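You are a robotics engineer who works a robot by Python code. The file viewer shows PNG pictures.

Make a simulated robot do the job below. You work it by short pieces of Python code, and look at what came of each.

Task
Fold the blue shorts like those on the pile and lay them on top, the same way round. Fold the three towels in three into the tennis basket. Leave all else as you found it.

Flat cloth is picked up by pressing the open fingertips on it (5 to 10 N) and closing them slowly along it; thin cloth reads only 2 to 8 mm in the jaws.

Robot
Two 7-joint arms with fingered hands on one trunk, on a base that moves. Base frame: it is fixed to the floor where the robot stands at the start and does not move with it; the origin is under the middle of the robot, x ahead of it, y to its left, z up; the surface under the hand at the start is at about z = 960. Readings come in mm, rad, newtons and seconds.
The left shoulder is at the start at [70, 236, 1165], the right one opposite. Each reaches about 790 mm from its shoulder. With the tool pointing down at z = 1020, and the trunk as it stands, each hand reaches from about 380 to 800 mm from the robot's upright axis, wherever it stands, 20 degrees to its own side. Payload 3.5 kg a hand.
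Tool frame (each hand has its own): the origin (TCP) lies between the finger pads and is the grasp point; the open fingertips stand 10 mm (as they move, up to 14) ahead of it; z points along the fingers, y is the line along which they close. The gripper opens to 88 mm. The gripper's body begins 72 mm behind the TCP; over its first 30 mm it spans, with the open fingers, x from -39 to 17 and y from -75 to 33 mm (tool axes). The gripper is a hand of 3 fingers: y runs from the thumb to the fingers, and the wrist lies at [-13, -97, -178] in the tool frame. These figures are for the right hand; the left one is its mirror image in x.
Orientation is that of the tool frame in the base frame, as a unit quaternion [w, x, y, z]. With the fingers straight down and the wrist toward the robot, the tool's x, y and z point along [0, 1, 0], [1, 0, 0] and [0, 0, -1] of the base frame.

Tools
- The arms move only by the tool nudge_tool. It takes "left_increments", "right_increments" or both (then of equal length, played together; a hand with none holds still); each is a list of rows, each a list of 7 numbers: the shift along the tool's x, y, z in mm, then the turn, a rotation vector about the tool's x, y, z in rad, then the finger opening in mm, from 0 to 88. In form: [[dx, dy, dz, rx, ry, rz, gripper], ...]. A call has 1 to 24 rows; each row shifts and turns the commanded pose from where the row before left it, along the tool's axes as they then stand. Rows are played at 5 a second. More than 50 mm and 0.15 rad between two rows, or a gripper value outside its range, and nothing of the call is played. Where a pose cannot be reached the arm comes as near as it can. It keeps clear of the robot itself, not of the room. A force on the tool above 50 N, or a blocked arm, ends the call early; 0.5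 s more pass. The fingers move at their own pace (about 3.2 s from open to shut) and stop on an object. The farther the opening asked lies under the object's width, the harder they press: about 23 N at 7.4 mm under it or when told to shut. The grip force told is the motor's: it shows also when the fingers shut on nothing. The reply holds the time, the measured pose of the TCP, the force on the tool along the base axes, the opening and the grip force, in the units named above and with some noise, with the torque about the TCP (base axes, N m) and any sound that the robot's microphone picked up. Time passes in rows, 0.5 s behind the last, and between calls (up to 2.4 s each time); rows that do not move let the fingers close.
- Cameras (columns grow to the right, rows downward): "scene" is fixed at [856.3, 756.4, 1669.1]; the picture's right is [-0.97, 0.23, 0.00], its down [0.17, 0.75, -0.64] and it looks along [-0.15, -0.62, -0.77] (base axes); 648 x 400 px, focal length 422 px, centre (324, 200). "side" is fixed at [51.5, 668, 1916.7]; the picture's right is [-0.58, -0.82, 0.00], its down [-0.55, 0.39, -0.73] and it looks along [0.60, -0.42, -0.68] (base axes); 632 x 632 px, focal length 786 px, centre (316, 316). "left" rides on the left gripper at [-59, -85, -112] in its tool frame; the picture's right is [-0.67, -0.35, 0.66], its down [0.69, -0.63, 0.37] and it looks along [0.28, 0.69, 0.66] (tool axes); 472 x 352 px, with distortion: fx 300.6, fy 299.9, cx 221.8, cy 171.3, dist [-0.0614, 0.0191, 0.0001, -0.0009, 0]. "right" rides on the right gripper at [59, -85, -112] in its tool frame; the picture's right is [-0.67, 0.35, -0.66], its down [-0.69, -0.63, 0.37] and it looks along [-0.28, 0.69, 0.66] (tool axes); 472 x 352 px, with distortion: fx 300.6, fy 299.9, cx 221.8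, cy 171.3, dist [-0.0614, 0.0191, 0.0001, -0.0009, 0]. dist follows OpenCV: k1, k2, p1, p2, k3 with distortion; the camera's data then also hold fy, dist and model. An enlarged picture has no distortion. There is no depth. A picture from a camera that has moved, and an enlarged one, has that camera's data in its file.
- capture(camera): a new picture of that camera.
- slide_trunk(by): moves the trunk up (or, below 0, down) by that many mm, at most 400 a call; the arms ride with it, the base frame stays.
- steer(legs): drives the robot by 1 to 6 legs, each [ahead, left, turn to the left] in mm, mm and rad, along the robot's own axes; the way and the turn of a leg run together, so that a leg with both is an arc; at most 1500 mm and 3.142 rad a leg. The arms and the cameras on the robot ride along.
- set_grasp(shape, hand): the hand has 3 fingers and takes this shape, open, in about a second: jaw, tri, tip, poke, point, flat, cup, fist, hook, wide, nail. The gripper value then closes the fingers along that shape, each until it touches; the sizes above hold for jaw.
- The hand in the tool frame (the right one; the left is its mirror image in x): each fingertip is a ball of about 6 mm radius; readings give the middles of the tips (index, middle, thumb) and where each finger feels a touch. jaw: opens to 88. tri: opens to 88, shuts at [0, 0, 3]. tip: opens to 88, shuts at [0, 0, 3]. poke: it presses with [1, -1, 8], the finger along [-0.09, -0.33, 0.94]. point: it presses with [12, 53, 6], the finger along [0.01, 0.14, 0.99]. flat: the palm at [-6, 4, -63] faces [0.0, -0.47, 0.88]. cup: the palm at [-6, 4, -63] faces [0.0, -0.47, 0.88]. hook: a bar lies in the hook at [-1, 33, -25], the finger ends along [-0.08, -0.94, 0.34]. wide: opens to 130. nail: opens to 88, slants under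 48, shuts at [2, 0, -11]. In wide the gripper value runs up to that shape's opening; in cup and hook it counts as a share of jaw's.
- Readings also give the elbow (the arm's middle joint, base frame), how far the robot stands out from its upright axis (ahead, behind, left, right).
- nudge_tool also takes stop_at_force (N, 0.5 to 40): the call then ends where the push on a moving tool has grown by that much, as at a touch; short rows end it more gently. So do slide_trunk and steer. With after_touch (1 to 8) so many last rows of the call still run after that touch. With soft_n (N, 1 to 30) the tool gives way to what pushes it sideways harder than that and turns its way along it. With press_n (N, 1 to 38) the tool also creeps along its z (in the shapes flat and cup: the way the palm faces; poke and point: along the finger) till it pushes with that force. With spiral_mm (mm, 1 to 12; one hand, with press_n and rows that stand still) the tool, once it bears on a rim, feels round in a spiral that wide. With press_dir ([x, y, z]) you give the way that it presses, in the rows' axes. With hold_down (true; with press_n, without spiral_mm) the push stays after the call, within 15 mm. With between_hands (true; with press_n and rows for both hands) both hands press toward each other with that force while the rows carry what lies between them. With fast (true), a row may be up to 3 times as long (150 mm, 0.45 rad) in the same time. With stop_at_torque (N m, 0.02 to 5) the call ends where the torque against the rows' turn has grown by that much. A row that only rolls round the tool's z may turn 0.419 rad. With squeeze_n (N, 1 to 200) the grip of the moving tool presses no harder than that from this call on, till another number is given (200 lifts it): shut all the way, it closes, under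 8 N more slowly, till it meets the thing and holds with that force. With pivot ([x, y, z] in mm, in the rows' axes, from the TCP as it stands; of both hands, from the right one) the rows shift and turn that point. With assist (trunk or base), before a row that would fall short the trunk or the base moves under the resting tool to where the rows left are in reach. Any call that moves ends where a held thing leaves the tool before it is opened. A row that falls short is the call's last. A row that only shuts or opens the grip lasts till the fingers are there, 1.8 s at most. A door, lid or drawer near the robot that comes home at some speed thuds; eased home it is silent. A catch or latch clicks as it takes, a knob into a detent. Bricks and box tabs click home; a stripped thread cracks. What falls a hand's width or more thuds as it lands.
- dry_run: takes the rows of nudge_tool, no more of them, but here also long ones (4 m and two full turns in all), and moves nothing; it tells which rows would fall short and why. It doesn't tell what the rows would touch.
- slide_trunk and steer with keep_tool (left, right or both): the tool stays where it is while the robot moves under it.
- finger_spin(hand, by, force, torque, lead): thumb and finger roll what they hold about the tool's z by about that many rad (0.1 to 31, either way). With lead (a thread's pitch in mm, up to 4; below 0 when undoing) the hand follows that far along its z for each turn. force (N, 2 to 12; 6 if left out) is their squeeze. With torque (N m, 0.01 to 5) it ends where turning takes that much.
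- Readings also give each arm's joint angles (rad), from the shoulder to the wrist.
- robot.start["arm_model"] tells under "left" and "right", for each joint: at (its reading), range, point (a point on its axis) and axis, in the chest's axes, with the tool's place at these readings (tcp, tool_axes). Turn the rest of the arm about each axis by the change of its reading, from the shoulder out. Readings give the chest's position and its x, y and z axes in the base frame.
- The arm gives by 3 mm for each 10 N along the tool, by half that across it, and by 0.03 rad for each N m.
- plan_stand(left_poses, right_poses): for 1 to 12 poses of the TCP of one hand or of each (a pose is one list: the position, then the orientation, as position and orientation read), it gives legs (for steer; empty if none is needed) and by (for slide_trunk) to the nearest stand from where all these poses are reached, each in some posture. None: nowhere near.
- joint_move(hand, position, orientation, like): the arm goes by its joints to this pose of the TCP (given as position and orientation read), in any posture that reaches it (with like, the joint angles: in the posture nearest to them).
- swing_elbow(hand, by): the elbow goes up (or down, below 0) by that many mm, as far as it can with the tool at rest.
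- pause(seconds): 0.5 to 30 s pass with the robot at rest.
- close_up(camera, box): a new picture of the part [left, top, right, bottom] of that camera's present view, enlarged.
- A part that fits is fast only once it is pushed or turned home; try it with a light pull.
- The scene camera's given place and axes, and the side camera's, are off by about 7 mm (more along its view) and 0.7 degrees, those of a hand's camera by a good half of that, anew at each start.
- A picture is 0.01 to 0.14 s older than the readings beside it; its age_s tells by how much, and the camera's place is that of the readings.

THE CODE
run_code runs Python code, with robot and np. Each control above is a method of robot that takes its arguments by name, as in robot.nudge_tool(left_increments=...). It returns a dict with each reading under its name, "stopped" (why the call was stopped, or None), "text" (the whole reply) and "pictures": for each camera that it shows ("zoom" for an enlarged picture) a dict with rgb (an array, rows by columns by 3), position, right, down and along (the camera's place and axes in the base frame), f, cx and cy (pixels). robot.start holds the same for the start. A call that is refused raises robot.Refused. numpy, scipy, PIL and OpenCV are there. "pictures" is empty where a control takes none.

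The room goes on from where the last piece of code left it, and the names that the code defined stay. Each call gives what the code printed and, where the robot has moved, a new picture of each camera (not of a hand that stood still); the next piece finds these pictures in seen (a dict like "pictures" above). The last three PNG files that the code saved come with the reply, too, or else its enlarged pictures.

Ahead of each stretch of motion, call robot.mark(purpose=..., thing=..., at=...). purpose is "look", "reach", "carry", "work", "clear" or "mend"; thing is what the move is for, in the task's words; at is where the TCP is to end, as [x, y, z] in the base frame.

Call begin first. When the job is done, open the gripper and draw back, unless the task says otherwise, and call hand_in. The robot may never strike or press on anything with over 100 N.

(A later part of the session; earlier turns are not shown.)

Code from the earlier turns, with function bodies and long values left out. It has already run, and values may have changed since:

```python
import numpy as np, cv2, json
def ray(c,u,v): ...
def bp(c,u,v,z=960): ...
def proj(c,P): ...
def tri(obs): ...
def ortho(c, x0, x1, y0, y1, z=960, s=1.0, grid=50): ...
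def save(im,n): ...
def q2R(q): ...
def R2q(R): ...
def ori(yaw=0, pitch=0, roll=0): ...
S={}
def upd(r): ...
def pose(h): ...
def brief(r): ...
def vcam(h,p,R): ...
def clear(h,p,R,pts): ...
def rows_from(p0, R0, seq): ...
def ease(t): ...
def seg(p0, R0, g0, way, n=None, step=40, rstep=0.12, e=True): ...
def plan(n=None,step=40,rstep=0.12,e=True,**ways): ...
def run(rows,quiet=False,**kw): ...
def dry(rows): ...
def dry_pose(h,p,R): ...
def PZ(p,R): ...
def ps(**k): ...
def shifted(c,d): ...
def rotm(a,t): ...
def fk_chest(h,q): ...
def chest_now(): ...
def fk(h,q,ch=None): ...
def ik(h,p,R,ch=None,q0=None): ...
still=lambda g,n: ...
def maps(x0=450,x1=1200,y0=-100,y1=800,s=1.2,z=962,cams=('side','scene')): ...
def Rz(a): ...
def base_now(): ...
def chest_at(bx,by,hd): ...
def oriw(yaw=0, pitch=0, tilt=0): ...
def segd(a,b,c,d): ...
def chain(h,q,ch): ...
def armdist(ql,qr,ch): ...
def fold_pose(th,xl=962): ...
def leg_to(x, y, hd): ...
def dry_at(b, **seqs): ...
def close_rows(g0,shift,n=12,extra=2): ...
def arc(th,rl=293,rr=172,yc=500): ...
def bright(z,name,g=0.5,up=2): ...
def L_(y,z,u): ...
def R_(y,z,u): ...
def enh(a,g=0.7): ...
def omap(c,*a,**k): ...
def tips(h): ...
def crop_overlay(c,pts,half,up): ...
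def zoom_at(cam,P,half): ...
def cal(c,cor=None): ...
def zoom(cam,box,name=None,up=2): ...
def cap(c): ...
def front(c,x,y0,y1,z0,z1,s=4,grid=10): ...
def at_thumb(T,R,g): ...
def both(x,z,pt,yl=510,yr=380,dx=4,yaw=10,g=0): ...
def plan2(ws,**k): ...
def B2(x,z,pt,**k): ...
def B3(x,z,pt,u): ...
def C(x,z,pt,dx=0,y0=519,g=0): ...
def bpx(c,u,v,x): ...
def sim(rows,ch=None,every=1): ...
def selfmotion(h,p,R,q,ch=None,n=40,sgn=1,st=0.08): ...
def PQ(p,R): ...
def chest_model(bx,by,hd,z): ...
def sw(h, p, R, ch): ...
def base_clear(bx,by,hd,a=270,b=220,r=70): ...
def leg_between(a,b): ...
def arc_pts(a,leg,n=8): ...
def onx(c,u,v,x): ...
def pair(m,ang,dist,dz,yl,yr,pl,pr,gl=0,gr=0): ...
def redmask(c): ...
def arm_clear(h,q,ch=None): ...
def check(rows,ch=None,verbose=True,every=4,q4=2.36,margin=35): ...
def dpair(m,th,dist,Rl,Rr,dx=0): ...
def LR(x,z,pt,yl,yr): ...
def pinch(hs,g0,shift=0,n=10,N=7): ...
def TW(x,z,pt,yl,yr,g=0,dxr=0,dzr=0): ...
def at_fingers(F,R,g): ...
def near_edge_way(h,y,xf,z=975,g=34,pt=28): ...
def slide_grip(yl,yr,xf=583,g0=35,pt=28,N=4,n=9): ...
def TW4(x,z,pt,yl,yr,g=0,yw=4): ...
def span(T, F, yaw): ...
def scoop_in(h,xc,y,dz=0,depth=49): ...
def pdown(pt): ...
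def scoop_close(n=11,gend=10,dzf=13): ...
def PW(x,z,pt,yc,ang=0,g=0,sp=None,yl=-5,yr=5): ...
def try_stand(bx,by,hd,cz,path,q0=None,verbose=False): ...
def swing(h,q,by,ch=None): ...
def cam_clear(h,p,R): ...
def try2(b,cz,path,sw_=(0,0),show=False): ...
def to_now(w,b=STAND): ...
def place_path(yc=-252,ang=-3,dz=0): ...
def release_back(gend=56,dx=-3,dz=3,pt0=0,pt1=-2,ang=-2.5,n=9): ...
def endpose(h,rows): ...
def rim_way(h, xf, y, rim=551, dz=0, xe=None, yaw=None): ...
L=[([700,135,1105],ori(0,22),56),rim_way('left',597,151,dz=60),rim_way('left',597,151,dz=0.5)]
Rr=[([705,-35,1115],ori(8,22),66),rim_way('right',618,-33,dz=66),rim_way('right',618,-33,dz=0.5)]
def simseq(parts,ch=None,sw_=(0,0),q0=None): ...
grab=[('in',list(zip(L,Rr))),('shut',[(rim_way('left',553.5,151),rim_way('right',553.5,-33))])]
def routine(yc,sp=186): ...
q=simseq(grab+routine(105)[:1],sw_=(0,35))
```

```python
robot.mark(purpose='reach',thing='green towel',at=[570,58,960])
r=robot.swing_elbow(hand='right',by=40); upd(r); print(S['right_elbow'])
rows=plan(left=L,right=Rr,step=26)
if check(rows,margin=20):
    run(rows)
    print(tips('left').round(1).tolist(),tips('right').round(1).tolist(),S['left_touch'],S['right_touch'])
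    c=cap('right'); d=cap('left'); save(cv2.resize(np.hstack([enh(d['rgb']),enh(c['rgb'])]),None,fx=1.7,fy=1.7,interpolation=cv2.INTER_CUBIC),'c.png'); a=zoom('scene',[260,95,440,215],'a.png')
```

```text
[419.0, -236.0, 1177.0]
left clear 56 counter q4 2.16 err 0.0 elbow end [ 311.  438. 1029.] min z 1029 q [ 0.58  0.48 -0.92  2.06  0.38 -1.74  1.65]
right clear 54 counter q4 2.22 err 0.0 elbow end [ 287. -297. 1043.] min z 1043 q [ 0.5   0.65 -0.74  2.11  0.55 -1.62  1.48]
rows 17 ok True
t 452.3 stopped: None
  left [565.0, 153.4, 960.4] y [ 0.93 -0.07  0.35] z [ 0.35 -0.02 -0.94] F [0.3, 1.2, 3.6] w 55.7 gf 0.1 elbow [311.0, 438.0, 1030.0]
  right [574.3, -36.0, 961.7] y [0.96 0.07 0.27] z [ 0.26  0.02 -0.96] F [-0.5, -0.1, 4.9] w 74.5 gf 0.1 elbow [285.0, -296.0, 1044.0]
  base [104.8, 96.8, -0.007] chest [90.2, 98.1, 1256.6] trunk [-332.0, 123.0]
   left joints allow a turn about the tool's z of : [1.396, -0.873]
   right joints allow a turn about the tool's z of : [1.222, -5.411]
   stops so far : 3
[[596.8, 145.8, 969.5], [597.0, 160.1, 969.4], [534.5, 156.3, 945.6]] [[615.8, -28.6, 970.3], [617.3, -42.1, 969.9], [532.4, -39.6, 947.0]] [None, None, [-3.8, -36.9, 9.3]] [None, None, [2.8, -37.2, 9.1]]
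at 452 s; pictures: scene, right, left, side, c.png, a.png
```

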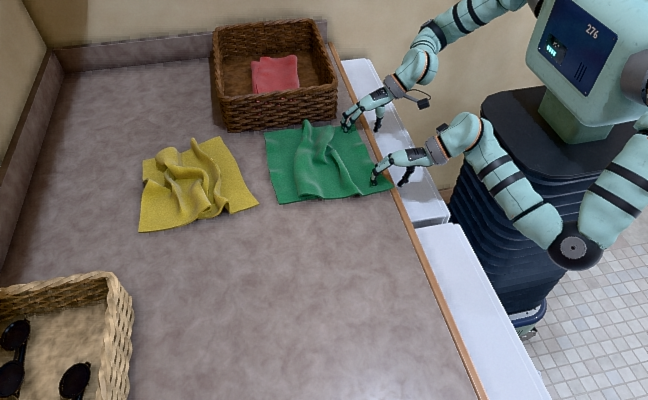

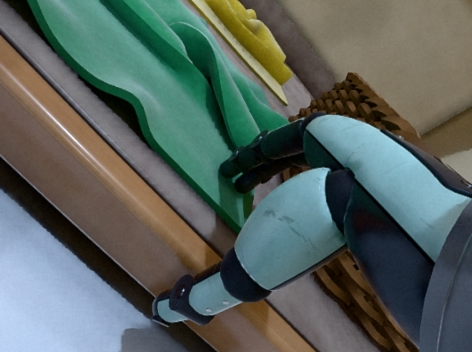

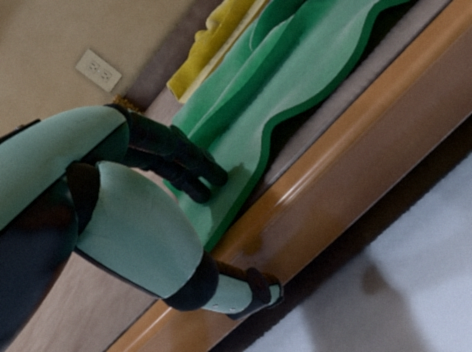

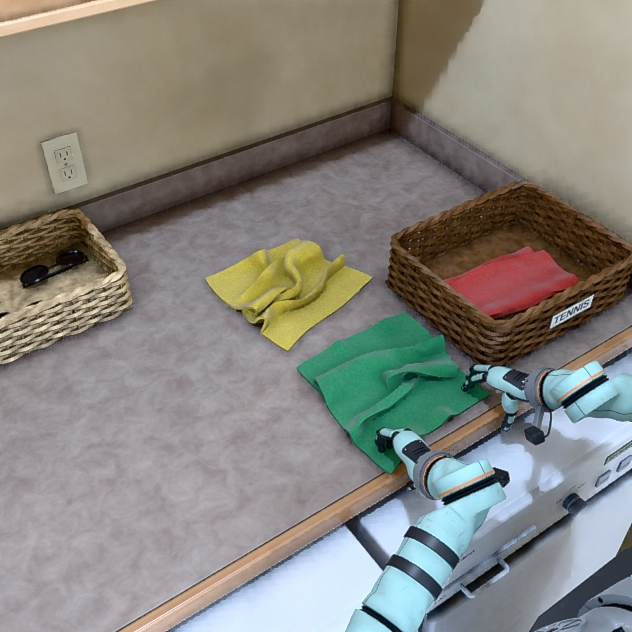

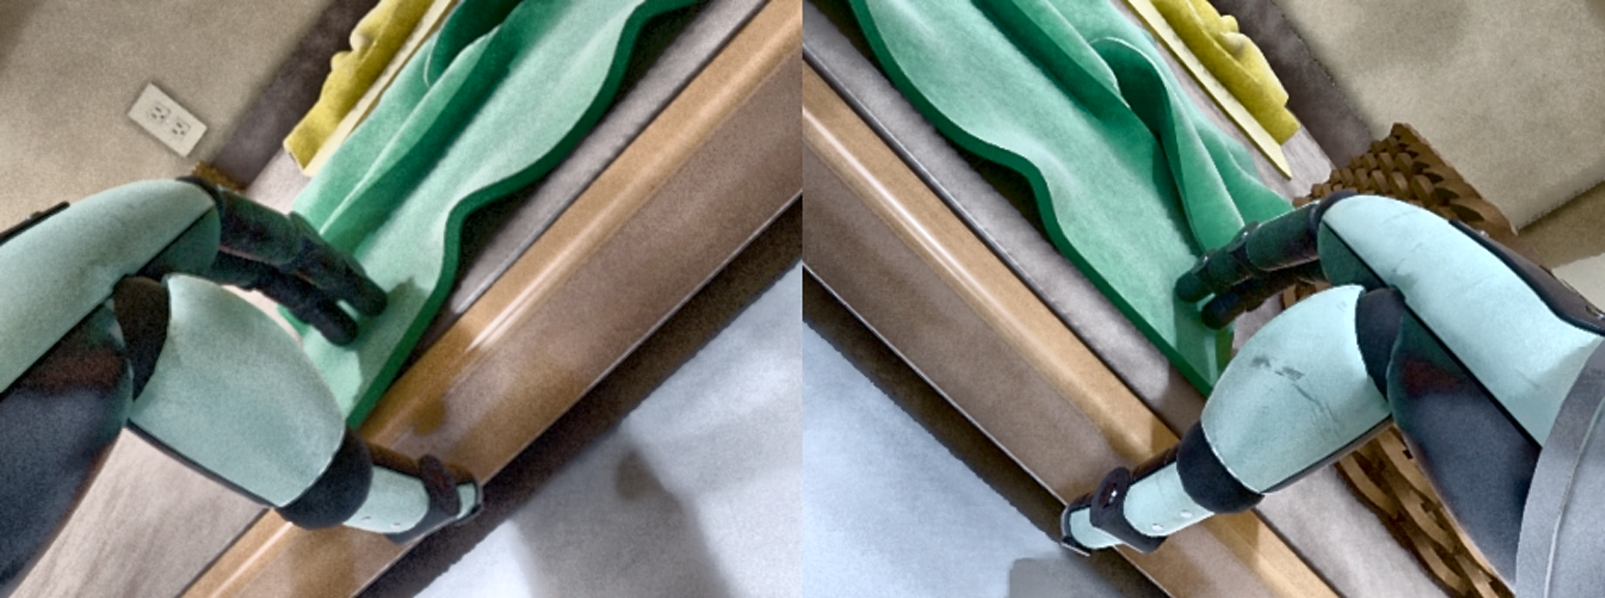

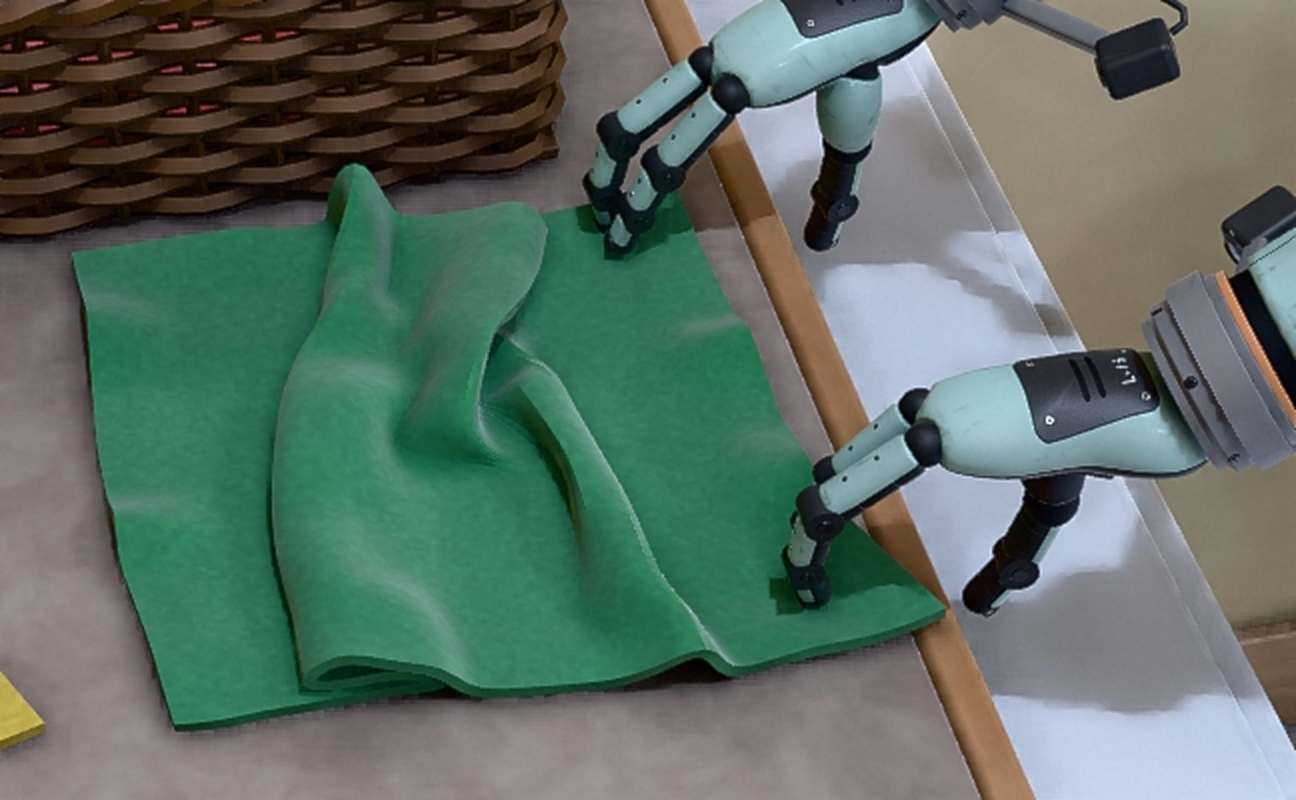

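```python
def rim_close(xl,yl,xr,yr,rim=551,n=15,yl1=None,yr1=None):
    rows={}
    for h,x0,y,y1 in(('left',xl,yl,yl1),('right',xr,yr,yr1)):
        y1=y if y1 is None else y1
        sq=[rim_way(h,x0+(rim+2.5-x0)*s,y+(y1-y)*s,rim) for s in np.linspace(0,1,n+1)[1:]]
        sq=[(p,R,min(88,g)) for p,R,g in sq]; sq+=[(sq[-1][0],sq[-1][1],0)]*2
        rows[h+'_increments']=rows_from(*pose(h),sq)
    return rows
rows=rim_close(597,152,617,-34,n=16,yl1=154,yr1=-35)
print(np.round([r[6] for r in rows['right_increments']],1))
if check(rows,margin=20):
    run(rows)
    print(tips('left').round(1).tolist(),tips('right').round(1).tolist())
    c=cap('right'); d=cap('left'); save(cv2.resize(np.hstack([enh(d['rgb']),enh(c['rgb'])]),None,fx=1.7,fy=1.7,interpolation=cv2.INTER_CUBIC),'c.png'); a=zoom('scene',[260,95,440,215],'a.png')
```

```text
[69.5 65.7 61.9 58.2 54.4 50.7 47.  43.4 39.8 36.3 32.4 27.4 21.5 15.7
  9.8  4.   0.   0. ]
left clear 56 counter q4 2.13 err 0.0 elbow end [ 290.  449. 1022.] min z 1022 q [ 0.52  0.51 -1.02  2.13  0.11 -1.69  1.73]
right clear 53 counter q4 2.23 err 0.0 elbow end [ 239. -312. 1029.] min z 1029 q [ 0.35  0.69 -0.83  2.23  0.09 -1.47  1.56]
rows 18 ok True
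t 456.9 stopped: None
  left [544.4, 154.1, 968.4] y [ 0.87 -0.06  0.5 ] z [ 0.5  -0.04 -0.87] F [-0.6, -0.8, 3.5] w 4.6 gf 22.9 elbow [291.0, 450.0, 1021.0]
  right [544.9, -35.9, 969.3] y [0.86 0.06 0.51] z [ 0.5   0.03 -0.86] F [1.8, 1.4, 7.4] w 4.4 gf 22.9 elbow [241.0, -311.0, 1029.0]
  base [104.8, 96.8, -0.007] chest [89.2, 98.1, 1256.3] trunk [-332.0, 123.0]
   left_mean force : [0.01, -0.27, 3.31]
   right_mean force : [1.83, 1.08, 7.38]
   left joints allow a turn about the tool's z of : [3.316, -0.873]
   right joints allow a turn about the tool's z of : [1.222, -4.189]
   stops so far : 3
[[550.7, 144.8, 969.1], [551.1, 164.0, 970.4], [543.7, 153.1, 967.8]] [[551.8, -30.9, 970.0], [553.5, -44.1, 970.8], [540.6, -34.0, 965.8]]
at 457 s; pictures: scene, right, left, side, c.png, a.png
```

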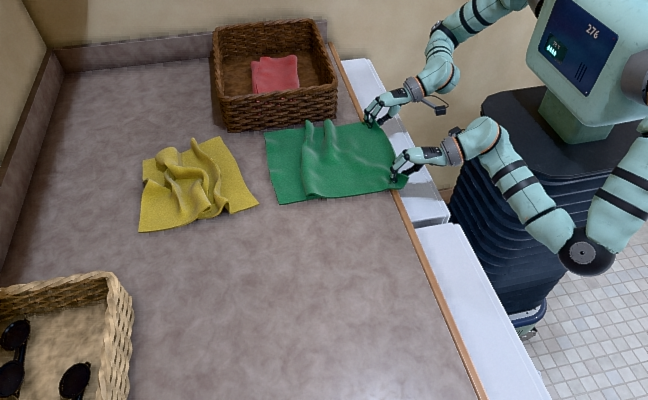

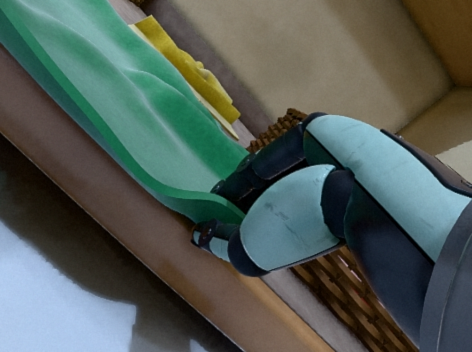

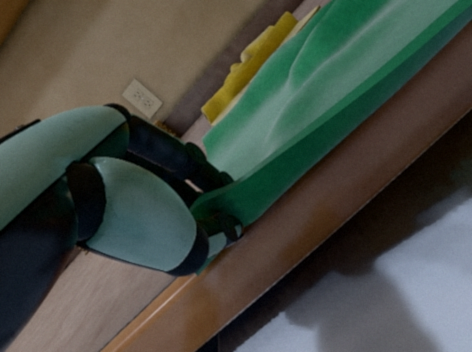

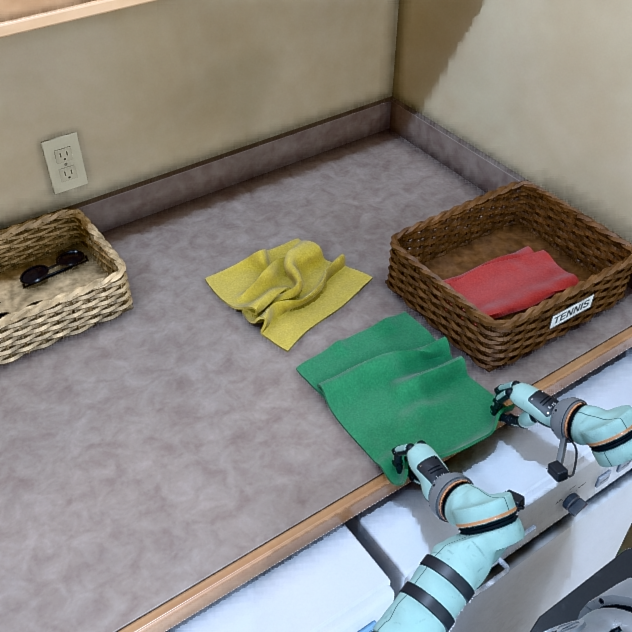

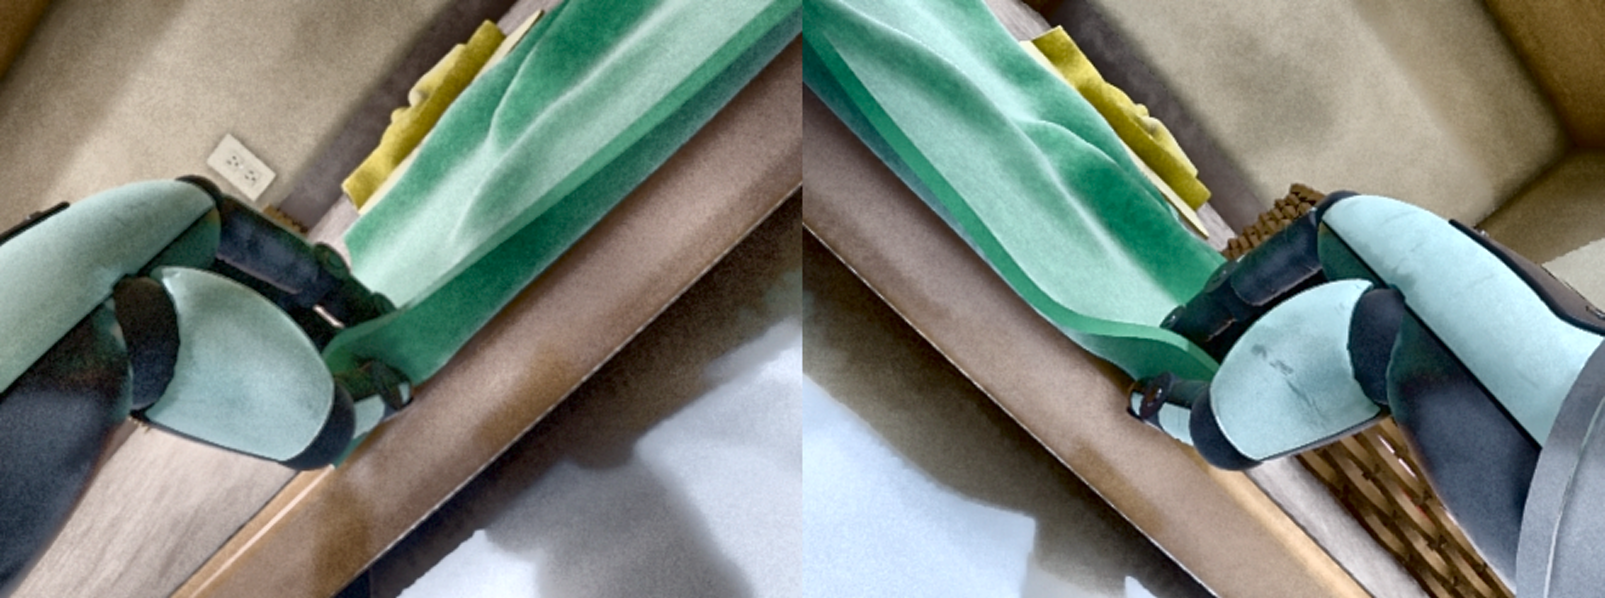

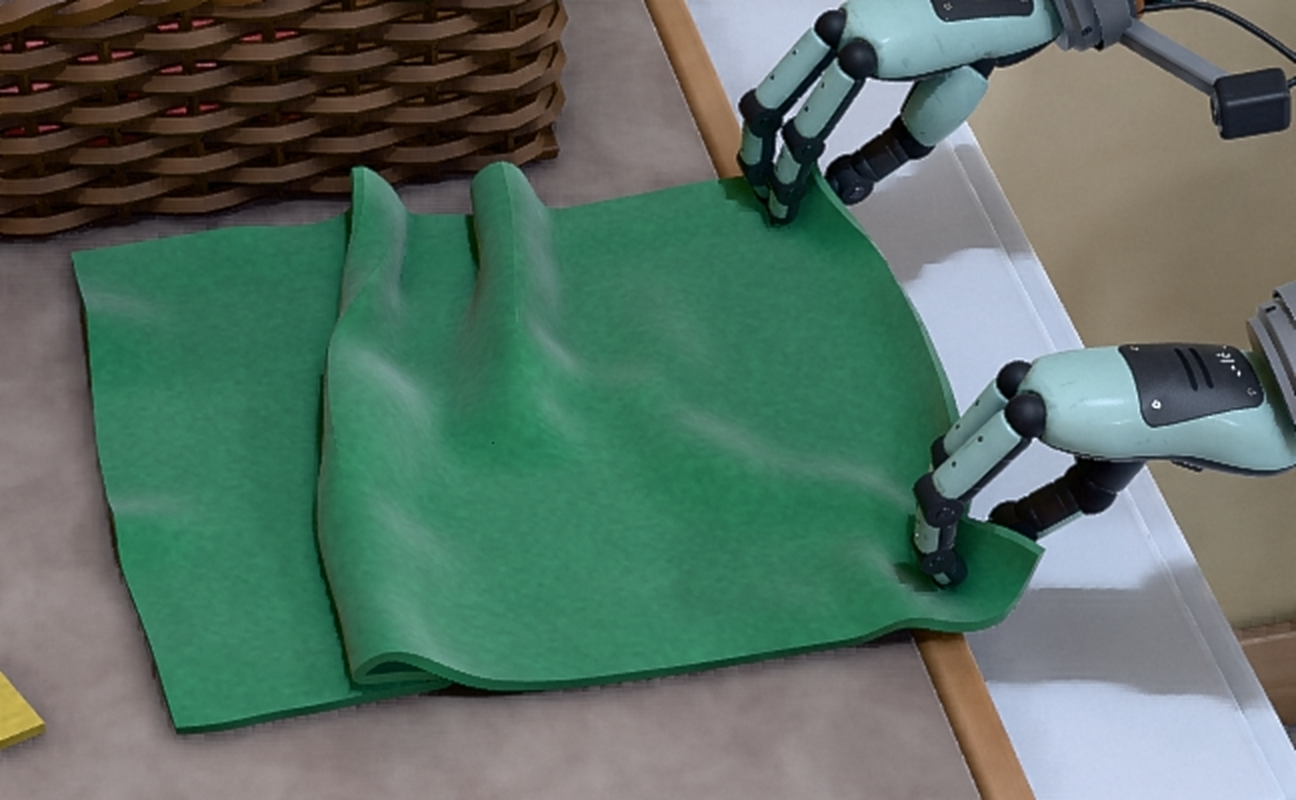

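```python
def TC(x,z,pt,yc,sp=191,g=0,yw=4): return TW4(x,z,pt,yc+sp/2,yc-sp/2,g,yw)
ws=[TC(546,990,28,60),TC(556,1060,20,70),TC(570,1160,12,88),TC(558,1265,8,100),TC(530,1338,8,105)]
rows=plan2(ws,step=26)
if check(rows,margin=20):
    robot.mark(purpose='work',thing='green towel',at=[530,105,1338])
    run(rows)
    a=zoom('scene',[300,0,540,240],'a.png'); b=zoom('side',[300,130,632,560],'b.png')
```

```text
left clear 82 counter q4 2.24 err 75.4 elbow end [ 385.  174. 1171.] min z 1023 q [ 1.3  -0.35  0.25  2.06  0.61 -2.81  1.  ]
right clear 79 wall q4 2.32 err 0.0 elbow end [ 416. -251. 1346.] min z 1031 q [ 1.65  0.81 -0.62  1.98  2.29 -2.64  2.31]
rows 19 ok False
at 457 s; pictures: scene, side
```

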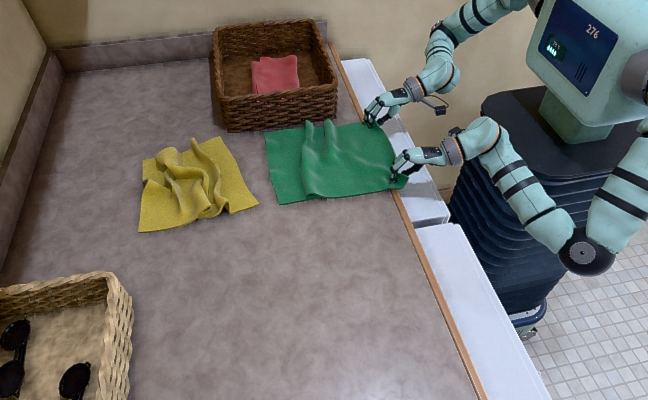

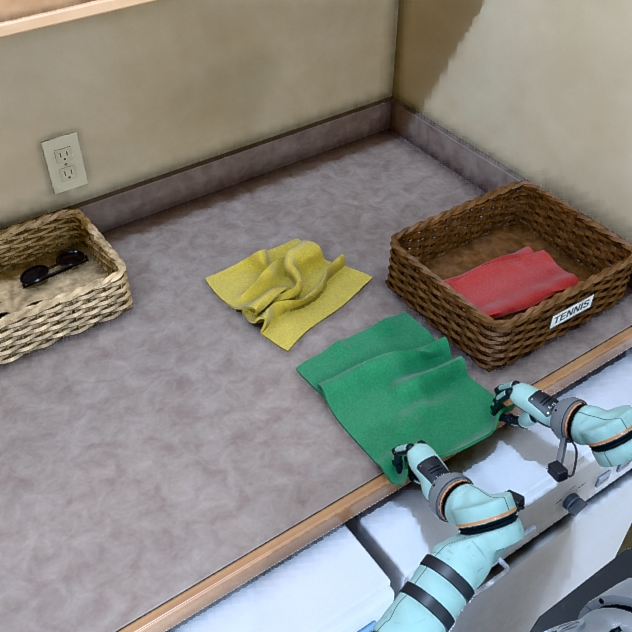

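```python
V={'A':[TC(546,990,28,62),TC(562,1060,22,80),TC(585,1160,18,100),TC(575,1265,16,105),TC(540,1338,16,105)],
   'B':[TC(546,990,28,62),TC(562,1060,22,80),TC(590,1160,20,100),TC(585,1265,22,105),TC(540,1338,20,105)],
   'C':[TC(546,990,28,62,yw=8),TC(562,1060,22,80,yw=12),TC(585,1160,18,100,yw=14),TC(575,1265,16,105,yw=14),TC(540,1338,16,105,yw=14)]}
for k,ws in V.items():
    for s in((-15,-25),(0,0),(25,10)):
        print(k,s); q=simseq([('hang',ws),('dip',[TC(530,1305,ws[-1][0][1][2,1].item()*57,105)])],sw_=s); print({h:v.round(2) for h,v in q.items()})
```

```text
A (-15, -25)
left  hang     clear 86 dryer    q4 2.23 err 47 sw 355 elbow [ 383.  176. 1165.] zmin 1013 ymin 176
left  dip      clear 155 dryer    q4 2.23 err 46 sw 336 elbow [ 368.  185. 1126.] zmin 1126 ymin 180
right hang     clear 82 dryer    q4 2.28 err 46 sw 362 elbow [ 381.   18. 1164.] zmin 1005 ymin -269
right dip      clear 156 dryer    q4 2.20 err 45 sw 343 elbow [ 367.    9. 1127.] zmin 1127 ymin 9
{'left': array([ 1.11, -0.35,  0.11,  2.23,  0.68, -2.81,  1.05]), 'right': array([ 1.12, -0.35,  0.06,  2.2 ,  0.7 , -2.81,  1.11])}
A (0, 0)
left  hang     clear 96 dryer    q4 2.23 err 0 sw 355 elbow [ 419.  457. 1317.] zmin 1031 ymin 393
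left  dip      clear 287 counter  q4 2.19 err 0 sw 329 elbow [ 418.  465. 1298.] zmin 1298 ymin 465
right hang     clear 93 wall     q4 2.28 err 0 sw 362 elbow [ 424. -247. 1318.] zmin 1034 ymin -296
right dip      clear 134 wall     q4 2.16 err 0 sw 337 elbow [ 423. -255. 1300.] zmin 1300 ymin -255
{'left': array([ 1.46,  0.83, -0.56,  2.19,  2.08, -2.63,  2.31]), 'right': array([ 1.49,  0.77, -0.59,  2.16,  2.09, -2.67,  2.35])}
A (25, 10)
left  hang     clear 101 counter  q4 2.24 err 0 sw 355 elbow [ 410.  469. 1334.] zmin 1060 ymin 451
left  dip      clear 308 counter  q4 2.19 err 0 sw 329 elbow [ 409.  477. 1317.] zmin 1317 ymin 477
right hang     clear 84 wall     q4 2.29 err 0 sw 362 elbow [ 421. -251. 1324.] zmin 1045 ymin -305
right dip      clear 130 wall     q4 2.16 err 0 sw 337 elbow [ 420. -259. 1306.] zmin 1306 ymin -259
{'left': array([ 1.51,  0.9 , -0.64,  2.19,  2.01, -2.46,  2.23]), 'right': array([ 1.51,  0.79, -0.62,  2.16,  2.06, -2.61,  2.32])}
B (-15, -25)
left  hang     clear 86 dryer    q4 2.23 err 37 sw 342 elbow [ 381.  177. 1159.] zmin 1013 ymin 177
left  dip      clear 153 dryer    q4 2.27 err 36 sw 324 elbow [ 367.  186. 1123.] zmin 1123 ymin 181
right hang     clear 83 dryer    q4 2.28 err 36 sw 349 elbow [ 379.   17. 1160.] zmin 1005 ymin -269
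right dip      clear 154 dryer    q4 2.23 err 35 sw 331 elbow [ 366.    8. 1124.] zmin 1124 ymin 8
{'left': array([ 1.1 , -0.35,  0.09,  2.27,  0.69, -2.81,  1.06]), 'right': array([ 1.1 , -0.35,  0.04,  2.23,  0.7 , -2.81,  1.11])}
B (0, 0)
left  hang     clear 96 dryer    q4 2.23 err 0 sw 342 elbow [ 421.  456. 1306.] zmin 1031 ymin 387
left  dip      clear 277 counter  q4 2.24 err 0 sw 316 elbow [ 419.  464. 1288.] zmin 1288 ymin 464
right hang     clear 93 wall     q4 2.28 err 0 sw 349 elbow [ 426. -245. 1308.] zmin 1034 ymin -296
right dip      clear 135 wall     q4 2.21 err 0 sw 324 elbow [ 424. -254. 1290.] zmin 1290 ymin -254
{'left': array([ 1.43,  0.82, -0.55,  2.24,  2.02, -2.65,  2.32]), 'right': array([ 1.46,  0.76, -0.58,  2.21,  2.03, -2.7 ,  2.37])}
B (25, 10)
left  hang     clear 101 counter  q4 2.24 err 0 sw 342 elbow [ 411.  470. 1326.] zmin 1061 ymin 451
left  dip      clear 301 counter  q4 2.24 err 0 sw 316 elbow [ 409.  478. 1310.] zmin 1310 ymin 478
right hang     clear 85 wall     q4 2.29 err 0 sw 349 elbow [ 423. -250. 1314.] zmin 1046 ymin -304
right dip      clear 131 wall     q4 2.21 err 0 sw 324 elbow [ 421. -258. 1297.] zmin 1297 ymin -258
{'left': array([ 1.49,  0.9 , -0.63,  2.24,  1.94, -2.47,  2.24]), 'right': array([ 1.48,  0.78, -0.6 ,  2.21,  2.  , -2.64,  2.34])}
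C (-15, -25)
left  hang     clear 93 counter  q4 2.25 err 0 sw 353 elbow [ 411.  476. 1309.] zmin 1025 ymin 453
left  dip      clear 308 counter  q4 2.20 err 0 sw 340 elbow [ 404.  483. 1328.] zmin 1317 ymin 481
right hang     clear 92 wall     q4 2.29 err 0 sw 359 elbow [ 420. -260. 1303.] zmin 1020 ymin -297
right dip      clear 120 wall     q4 2.16 err 0 sw 347 elbow [ 413. -269. 1324.] zmin 1312 ymin -269
{'left': array([ 1.55,  0.94, -0.68,  2.2 ,  1.98, -2.38,  2.19]), 'right': array([ 1.56,  0.85, -0.69,  2.16,  2.  , -2.46,  2.25])}
C (0, 0)
left  hang     clear 93 counter  q4 2.26 err 0 sw 353 elbow [ 403.  486. 1323.] zmin 1043 ymin 465
left  dip      clear 324 counter  q4 2.20 err 0 sw 340 elbow [ 398.  488. 1340.] zmin 1330 ymin 488
right hang     clear 68 wall     q4 2.30 err 0 sw 359 elbow [ 410. -276. 1324.] zmin 1050 ymin -321
right dip      clear 111 wall     q4 2.17 err 0 sw 347 elbow [ 404. -278. 1342.] zmin 1332 ymin -278
{'left': array([ 1.59,  0.98, -0.74,  2.2 ,  1.95, -2.29,  2.16]), 'right': array([ 1.62,  0.91, -0.76,  2.17,  1.95, -2.33,  2.2 ])}
C (25, 10)
left  hang     clear 93 counter  q4 2.26 err 0 sw 353 elbow [ 389.  499. 1345.] zmin 1074 ymin 477
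left  dip      clear 348 counter  q4 2.20 err 0 sw 340 elbow [ 387.  496. 1360.] zmin 1352 ymin 496
right hang     clear 61 wall     q4 2.30 err 0 sw 359 elbow [ 405. -281. 1331.] zmin 1062 ymin -328
right dip      clear 107 wall     q4 2.17 err 0 sw 347 elbow [ 401. -281. 1349.] zmin 1339 ymin -282
{'left': array([ 1.66,  1.04, -0.84,  2.2 ,  1.91, -2.16,  2.12]), 'right': array([ 1.64,  0.93, -0.8 ,  2.17,  1.94, -2.28,  2.18])}
at 457 s; pictures: none, as the robot has not moved
```

```python
ws=[TC(546,990,28,62,yw=7),TC(562,1060,22,80,yw=11),TC(580,1160,17,100,yw=12),TC(566,1265,14,105,yw=12),TC(530,1338,13,105,yw=12)]
rows=plan2(ws,step=26)
if check(rows,margin=20):
    robot.mark(purpose='work',thing='green towel',at=[530,105,1338])
    run(rows)
    a=zoom('scene',[300,0,540,240],'a.png'); b=zoom('side',[300,130,632,560],'b.png')
```

```text
left clear 82 counter q4 2.27 err 0.0 elbow end [ 406.  478. 1330.] min z 1028 q [ 1.55  0.91 -0.55  2.09  2.08 -2.37  1.98]
right clear 71 wall q4 2.31 err 0.0 elbow end [ 411. -270. 1333.] min z 1036 q [ 1.58  0.86 -0.58  2.06  2.07 -2.39  2.01]
rows 19 ok True
t 462.2 stopped: None
  left [529.3, 199.6, 1336.4] y [ 0.95 -0.2   0.23] z [ 0.22 -0.04 -0.97] F [-0.4, 1.1, -0.3] w 3.2 gf 22.7 elbow [413.0, 474.0, 1325.0]
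  right [532.7, 10.4, 1337.0] y [0.95 0.2  0.22] z [ 0.21  0.05 -0.98] F [1.1, -1.2, 1.3] w 0.0 gf 23.6 elbow [418.0, -264.0, 1325.0]
  base [104.8, 96.8, -0.007] chest [91.5, 98.6, 1257.1] trunk [-332.0, 123.0]
   left joints allow a turn about the tool's z of : [1.745, -1.571]
   right joints allow a turn about the tool's z of : [1.571, -1.745]
   stops so far : 3
at 463 s; pictures: scene, right, left, side, a.png, b.png
```

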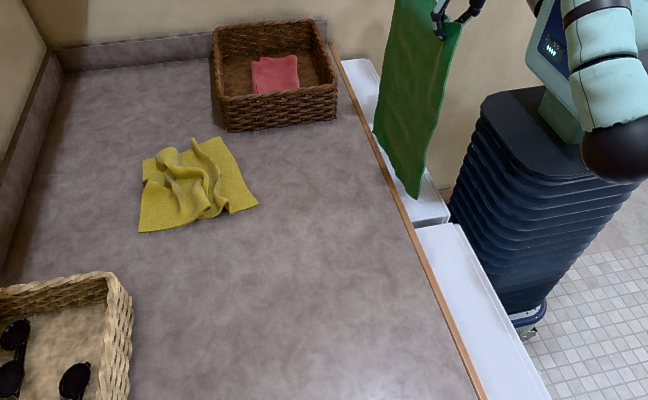

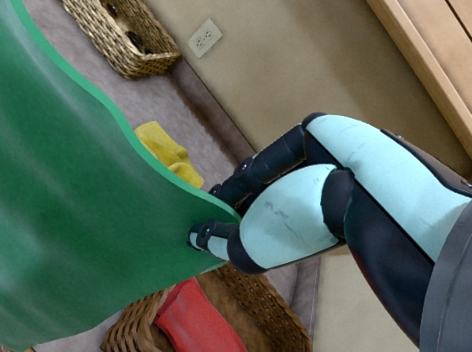

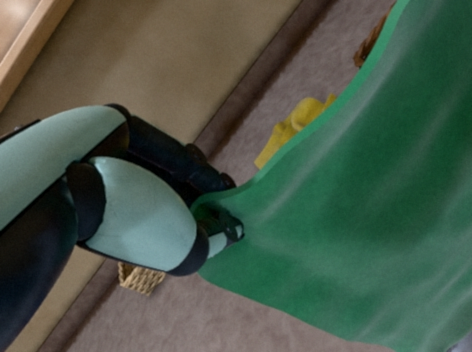

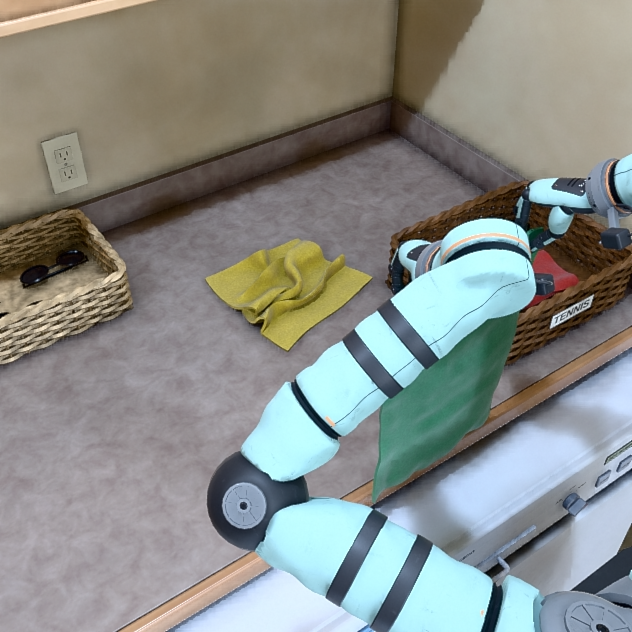

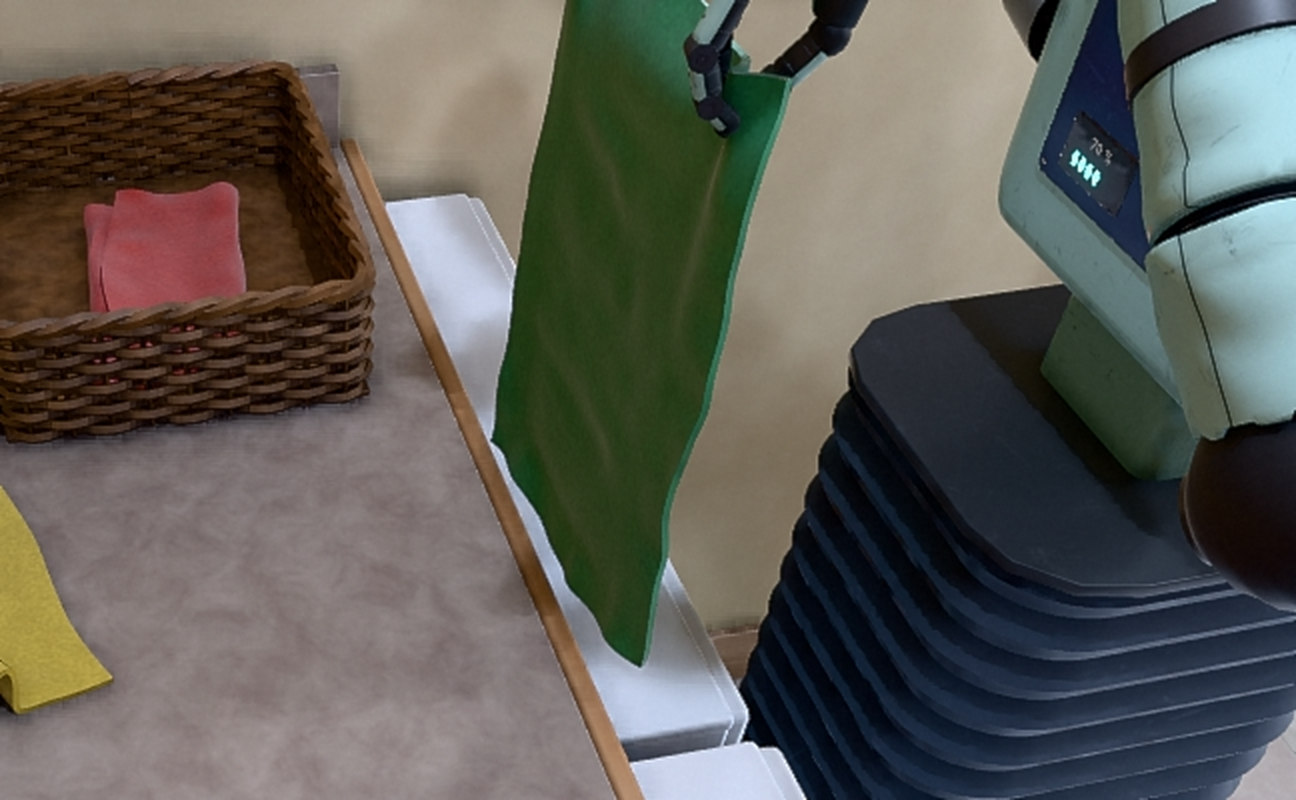

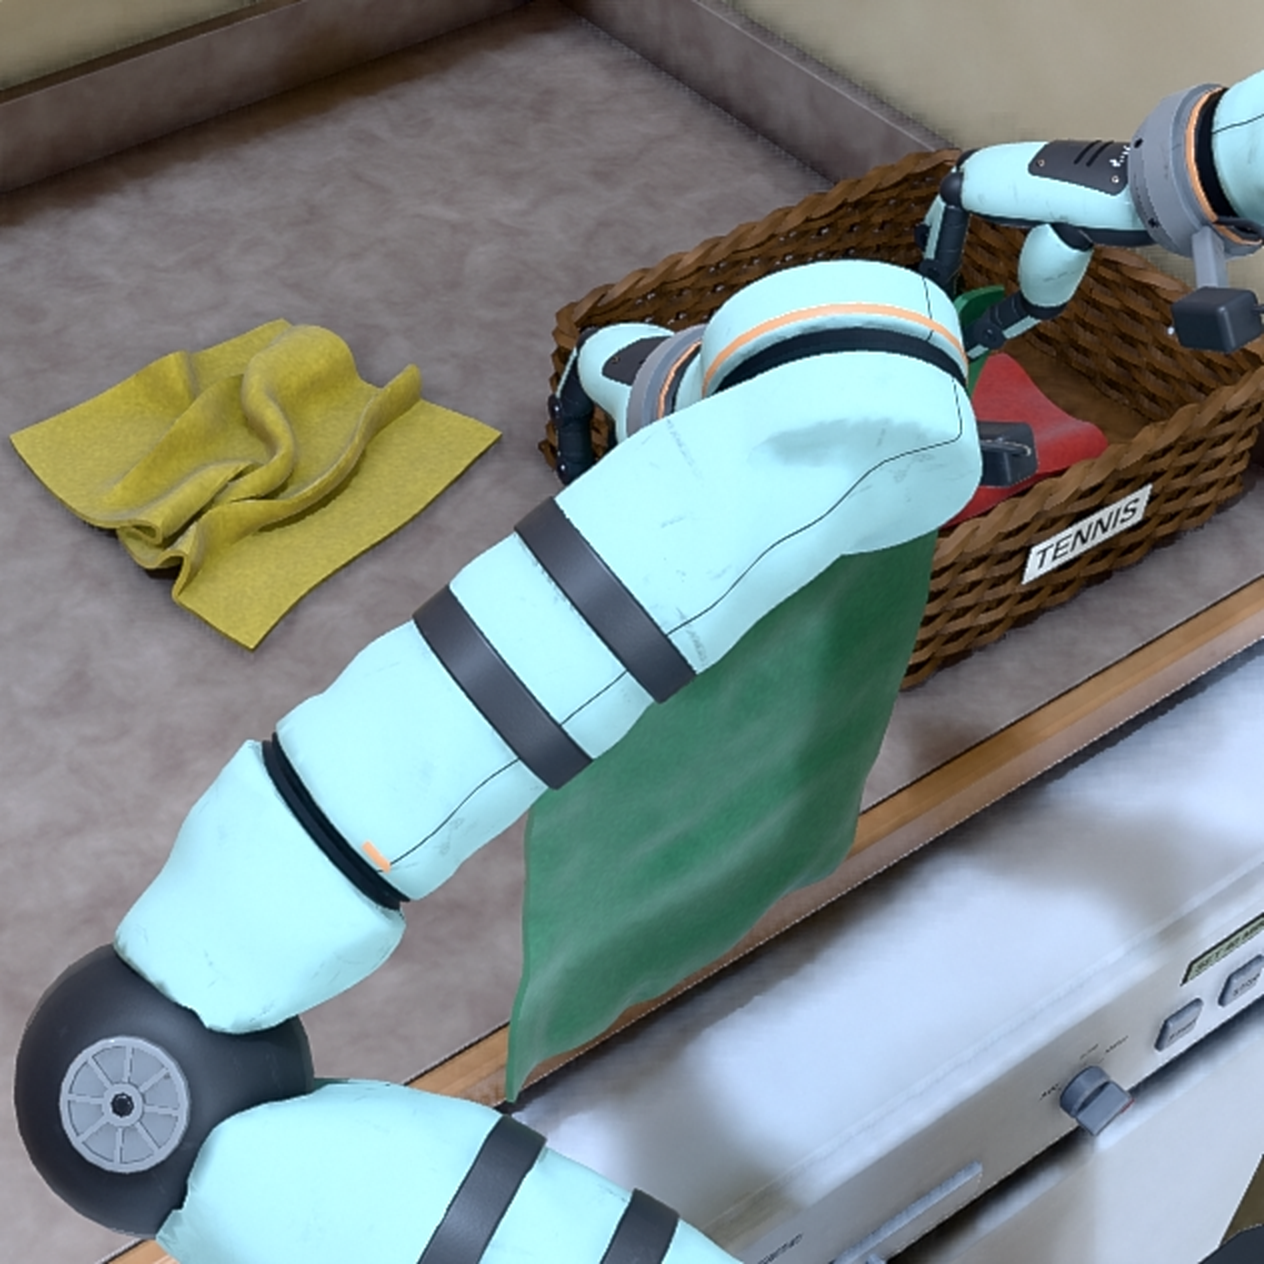

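```python
print('BL',tri([(a,641/2,666/2),(b,513/2,1102/2)]),'BR',tri([(a,493/2,441/2),(b,851/2,850/2)]))
print(tips('left').round(1).tolist(),tips('right').round(1).tolist())
z1=zoom('right',[140,150,300,300]); z2=zoom('left',[150,150,310,300])
save(cv2.resize(np.hstack([enh(z2['rgb']),enh(z1['rgb'])]),None,fx=1.7,fy=1.7,interpolation=cv2.INTER_CUBIC),'c.png')
a=zoom('scene',[300,0,540,240],'a.png')
```

```text
BL (array([523.59410408, 229.17157591, 972.13516293]), [0.20694178379279898, 0.20694178379290853]) BR (array([546.36626322, -21.61460443, 959.37687678]), [2.924146358179448, 2.9241463581794402])
[[535.0, 191.0, 1335.0], [536.9, 206.2, 1335.4], [528.4, 201.1, 1336.2]] [[536.5, 16.8, 1333.9], [539.1, 0.4, 1335.7], [526.1, 10.1, 1333.2]]
at 464 s; pictures: c.png, a.png
```

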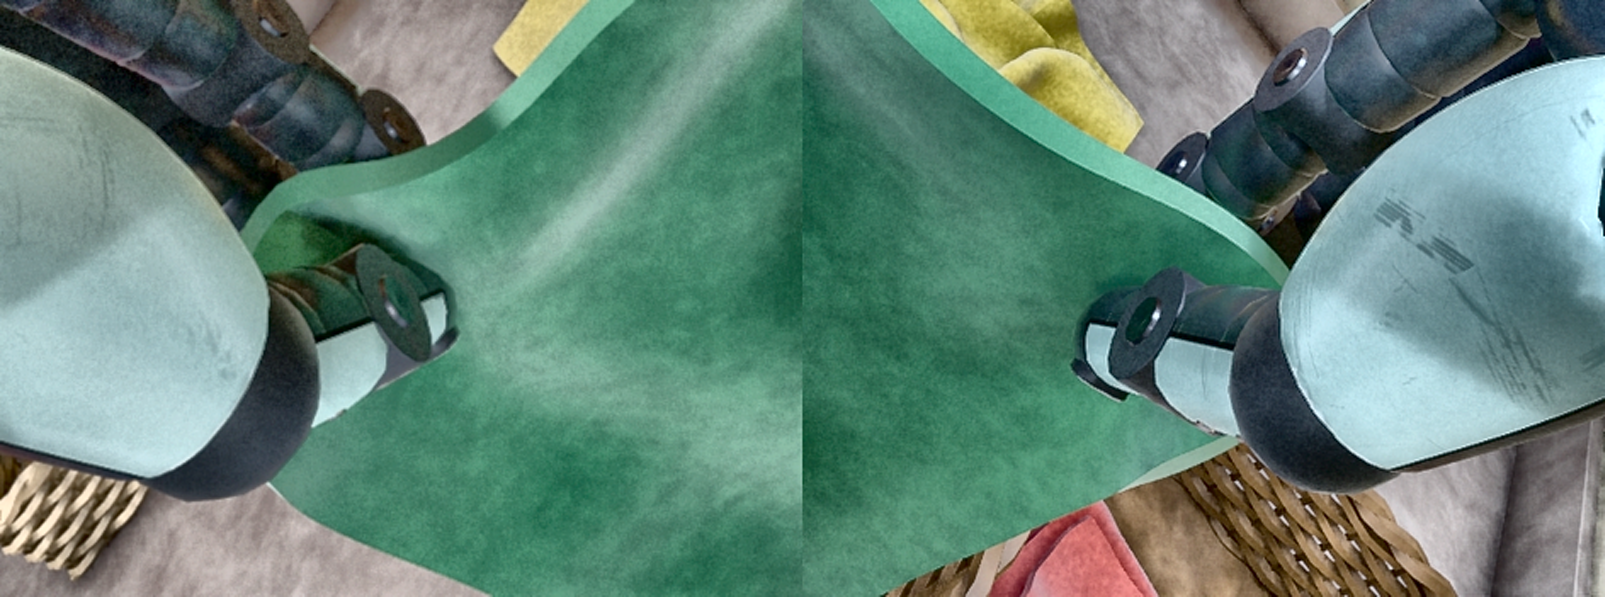

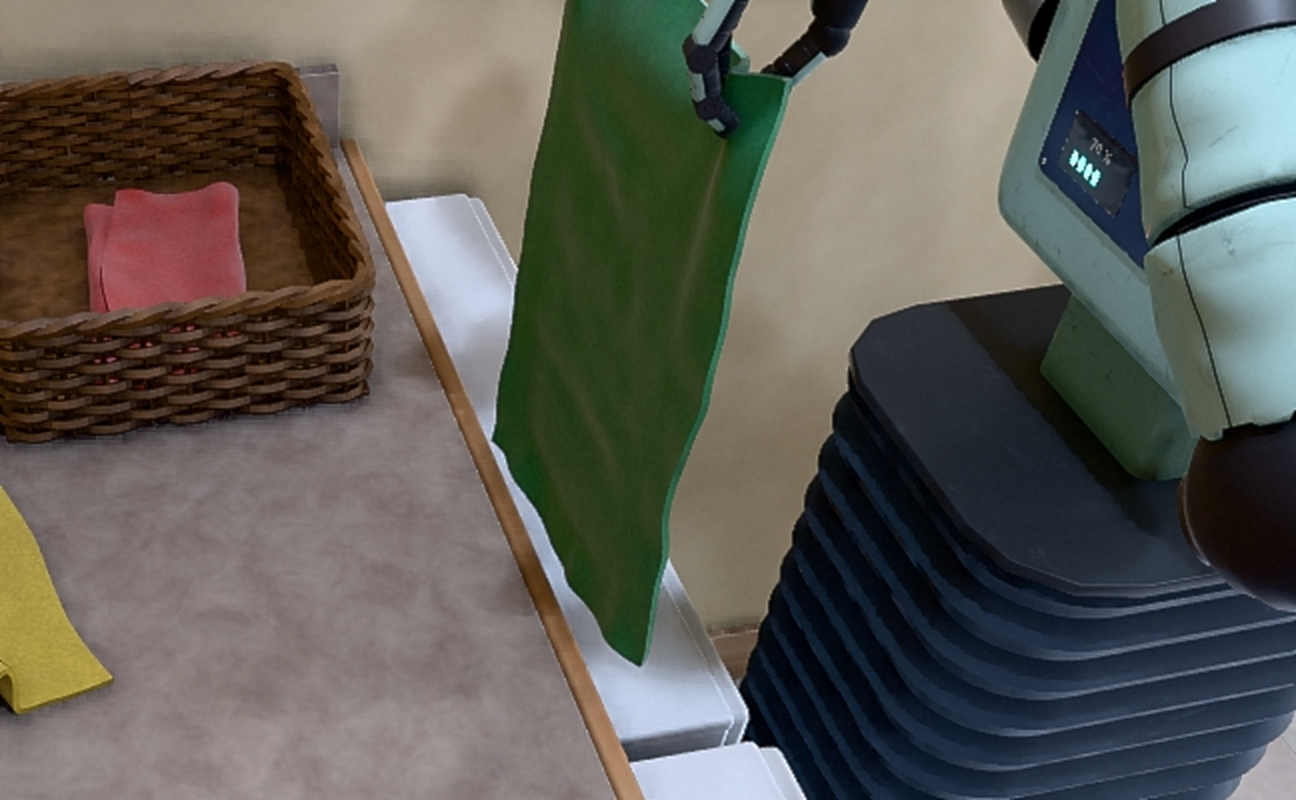

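```python
yc=106
ws=[TC(519,1322,12,yc,yw=12),TC(521,1302,11,yc,yw=12),TC(575,1294,12,yc,yw=12),TC(690,1190,15,yc,yw=9),TC(806,1074,21,yc,yw=6),TC(856,1074,27,yc,yw=4)]
rows=plan2(ws,step=24)
if check(rows,margin=20):
    robot.mark(purpose='work',thing='green towel',at=[856,106,1074])
    run(rows)
    a=zoom('scene',[200,40,440,240],'a.png'); b=zoom('side',[270,230,560,520],'b.png')
    m1=omap(a,500,900,-80,280,z=963,s=2.2,grid=20); m2=omap(b,500,900,-80,280,z=963,s=2.2,grid=20); save(np.hstack([m1,m2]),'c.png')
```

```text
left clear 144 counter q4 2.19 err 0.0 elbow end [ 433.  359. 1169.] min z 1140 q [ 1.19  0.36 -0.68  0.89  0.5  -0.89  0.99]
right clear 59 b_near q4 2.16 err 0.0 elbow end [ 434. -151. 1177.] min z 1146 q [ 1.23  0.32 -0.72  0.84  0.49 -0.88  1.02]
rows 25 ok True
t 471.7 stopped: None
  left [857.5, 201.0, 1074.3] y [ 0.89 -0.06  0.45] z [ 0.45 -0.03 -0.89] F [0.1, 1.4, -1.0] w 3.2 gf 22.9 elbow [432.0, 353.0, 1163.0]
  right [857.9, 9.6, 1075.8] y [0.89 0.07 0.45] z [ 0.45  0.03 -0.89] F [0.1, 0.5, 2.4] w 0.0 gf 23.1 elbow [433.0, -147.0, 1172.0]
  base [104.8, 96.8, -0.007] chest [93.3, 98.5, 1257.1] trunk [-332.0, 123.0]
   left joints allow a turn about the tool's z of : [0.524, -0.698]
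   right joints allow a turn about the tool's z of : [0.698, -0.349]
   stops so far : 3
at 472 s; pictures: scene, right, left, side, a.png, b.png, c.png
```

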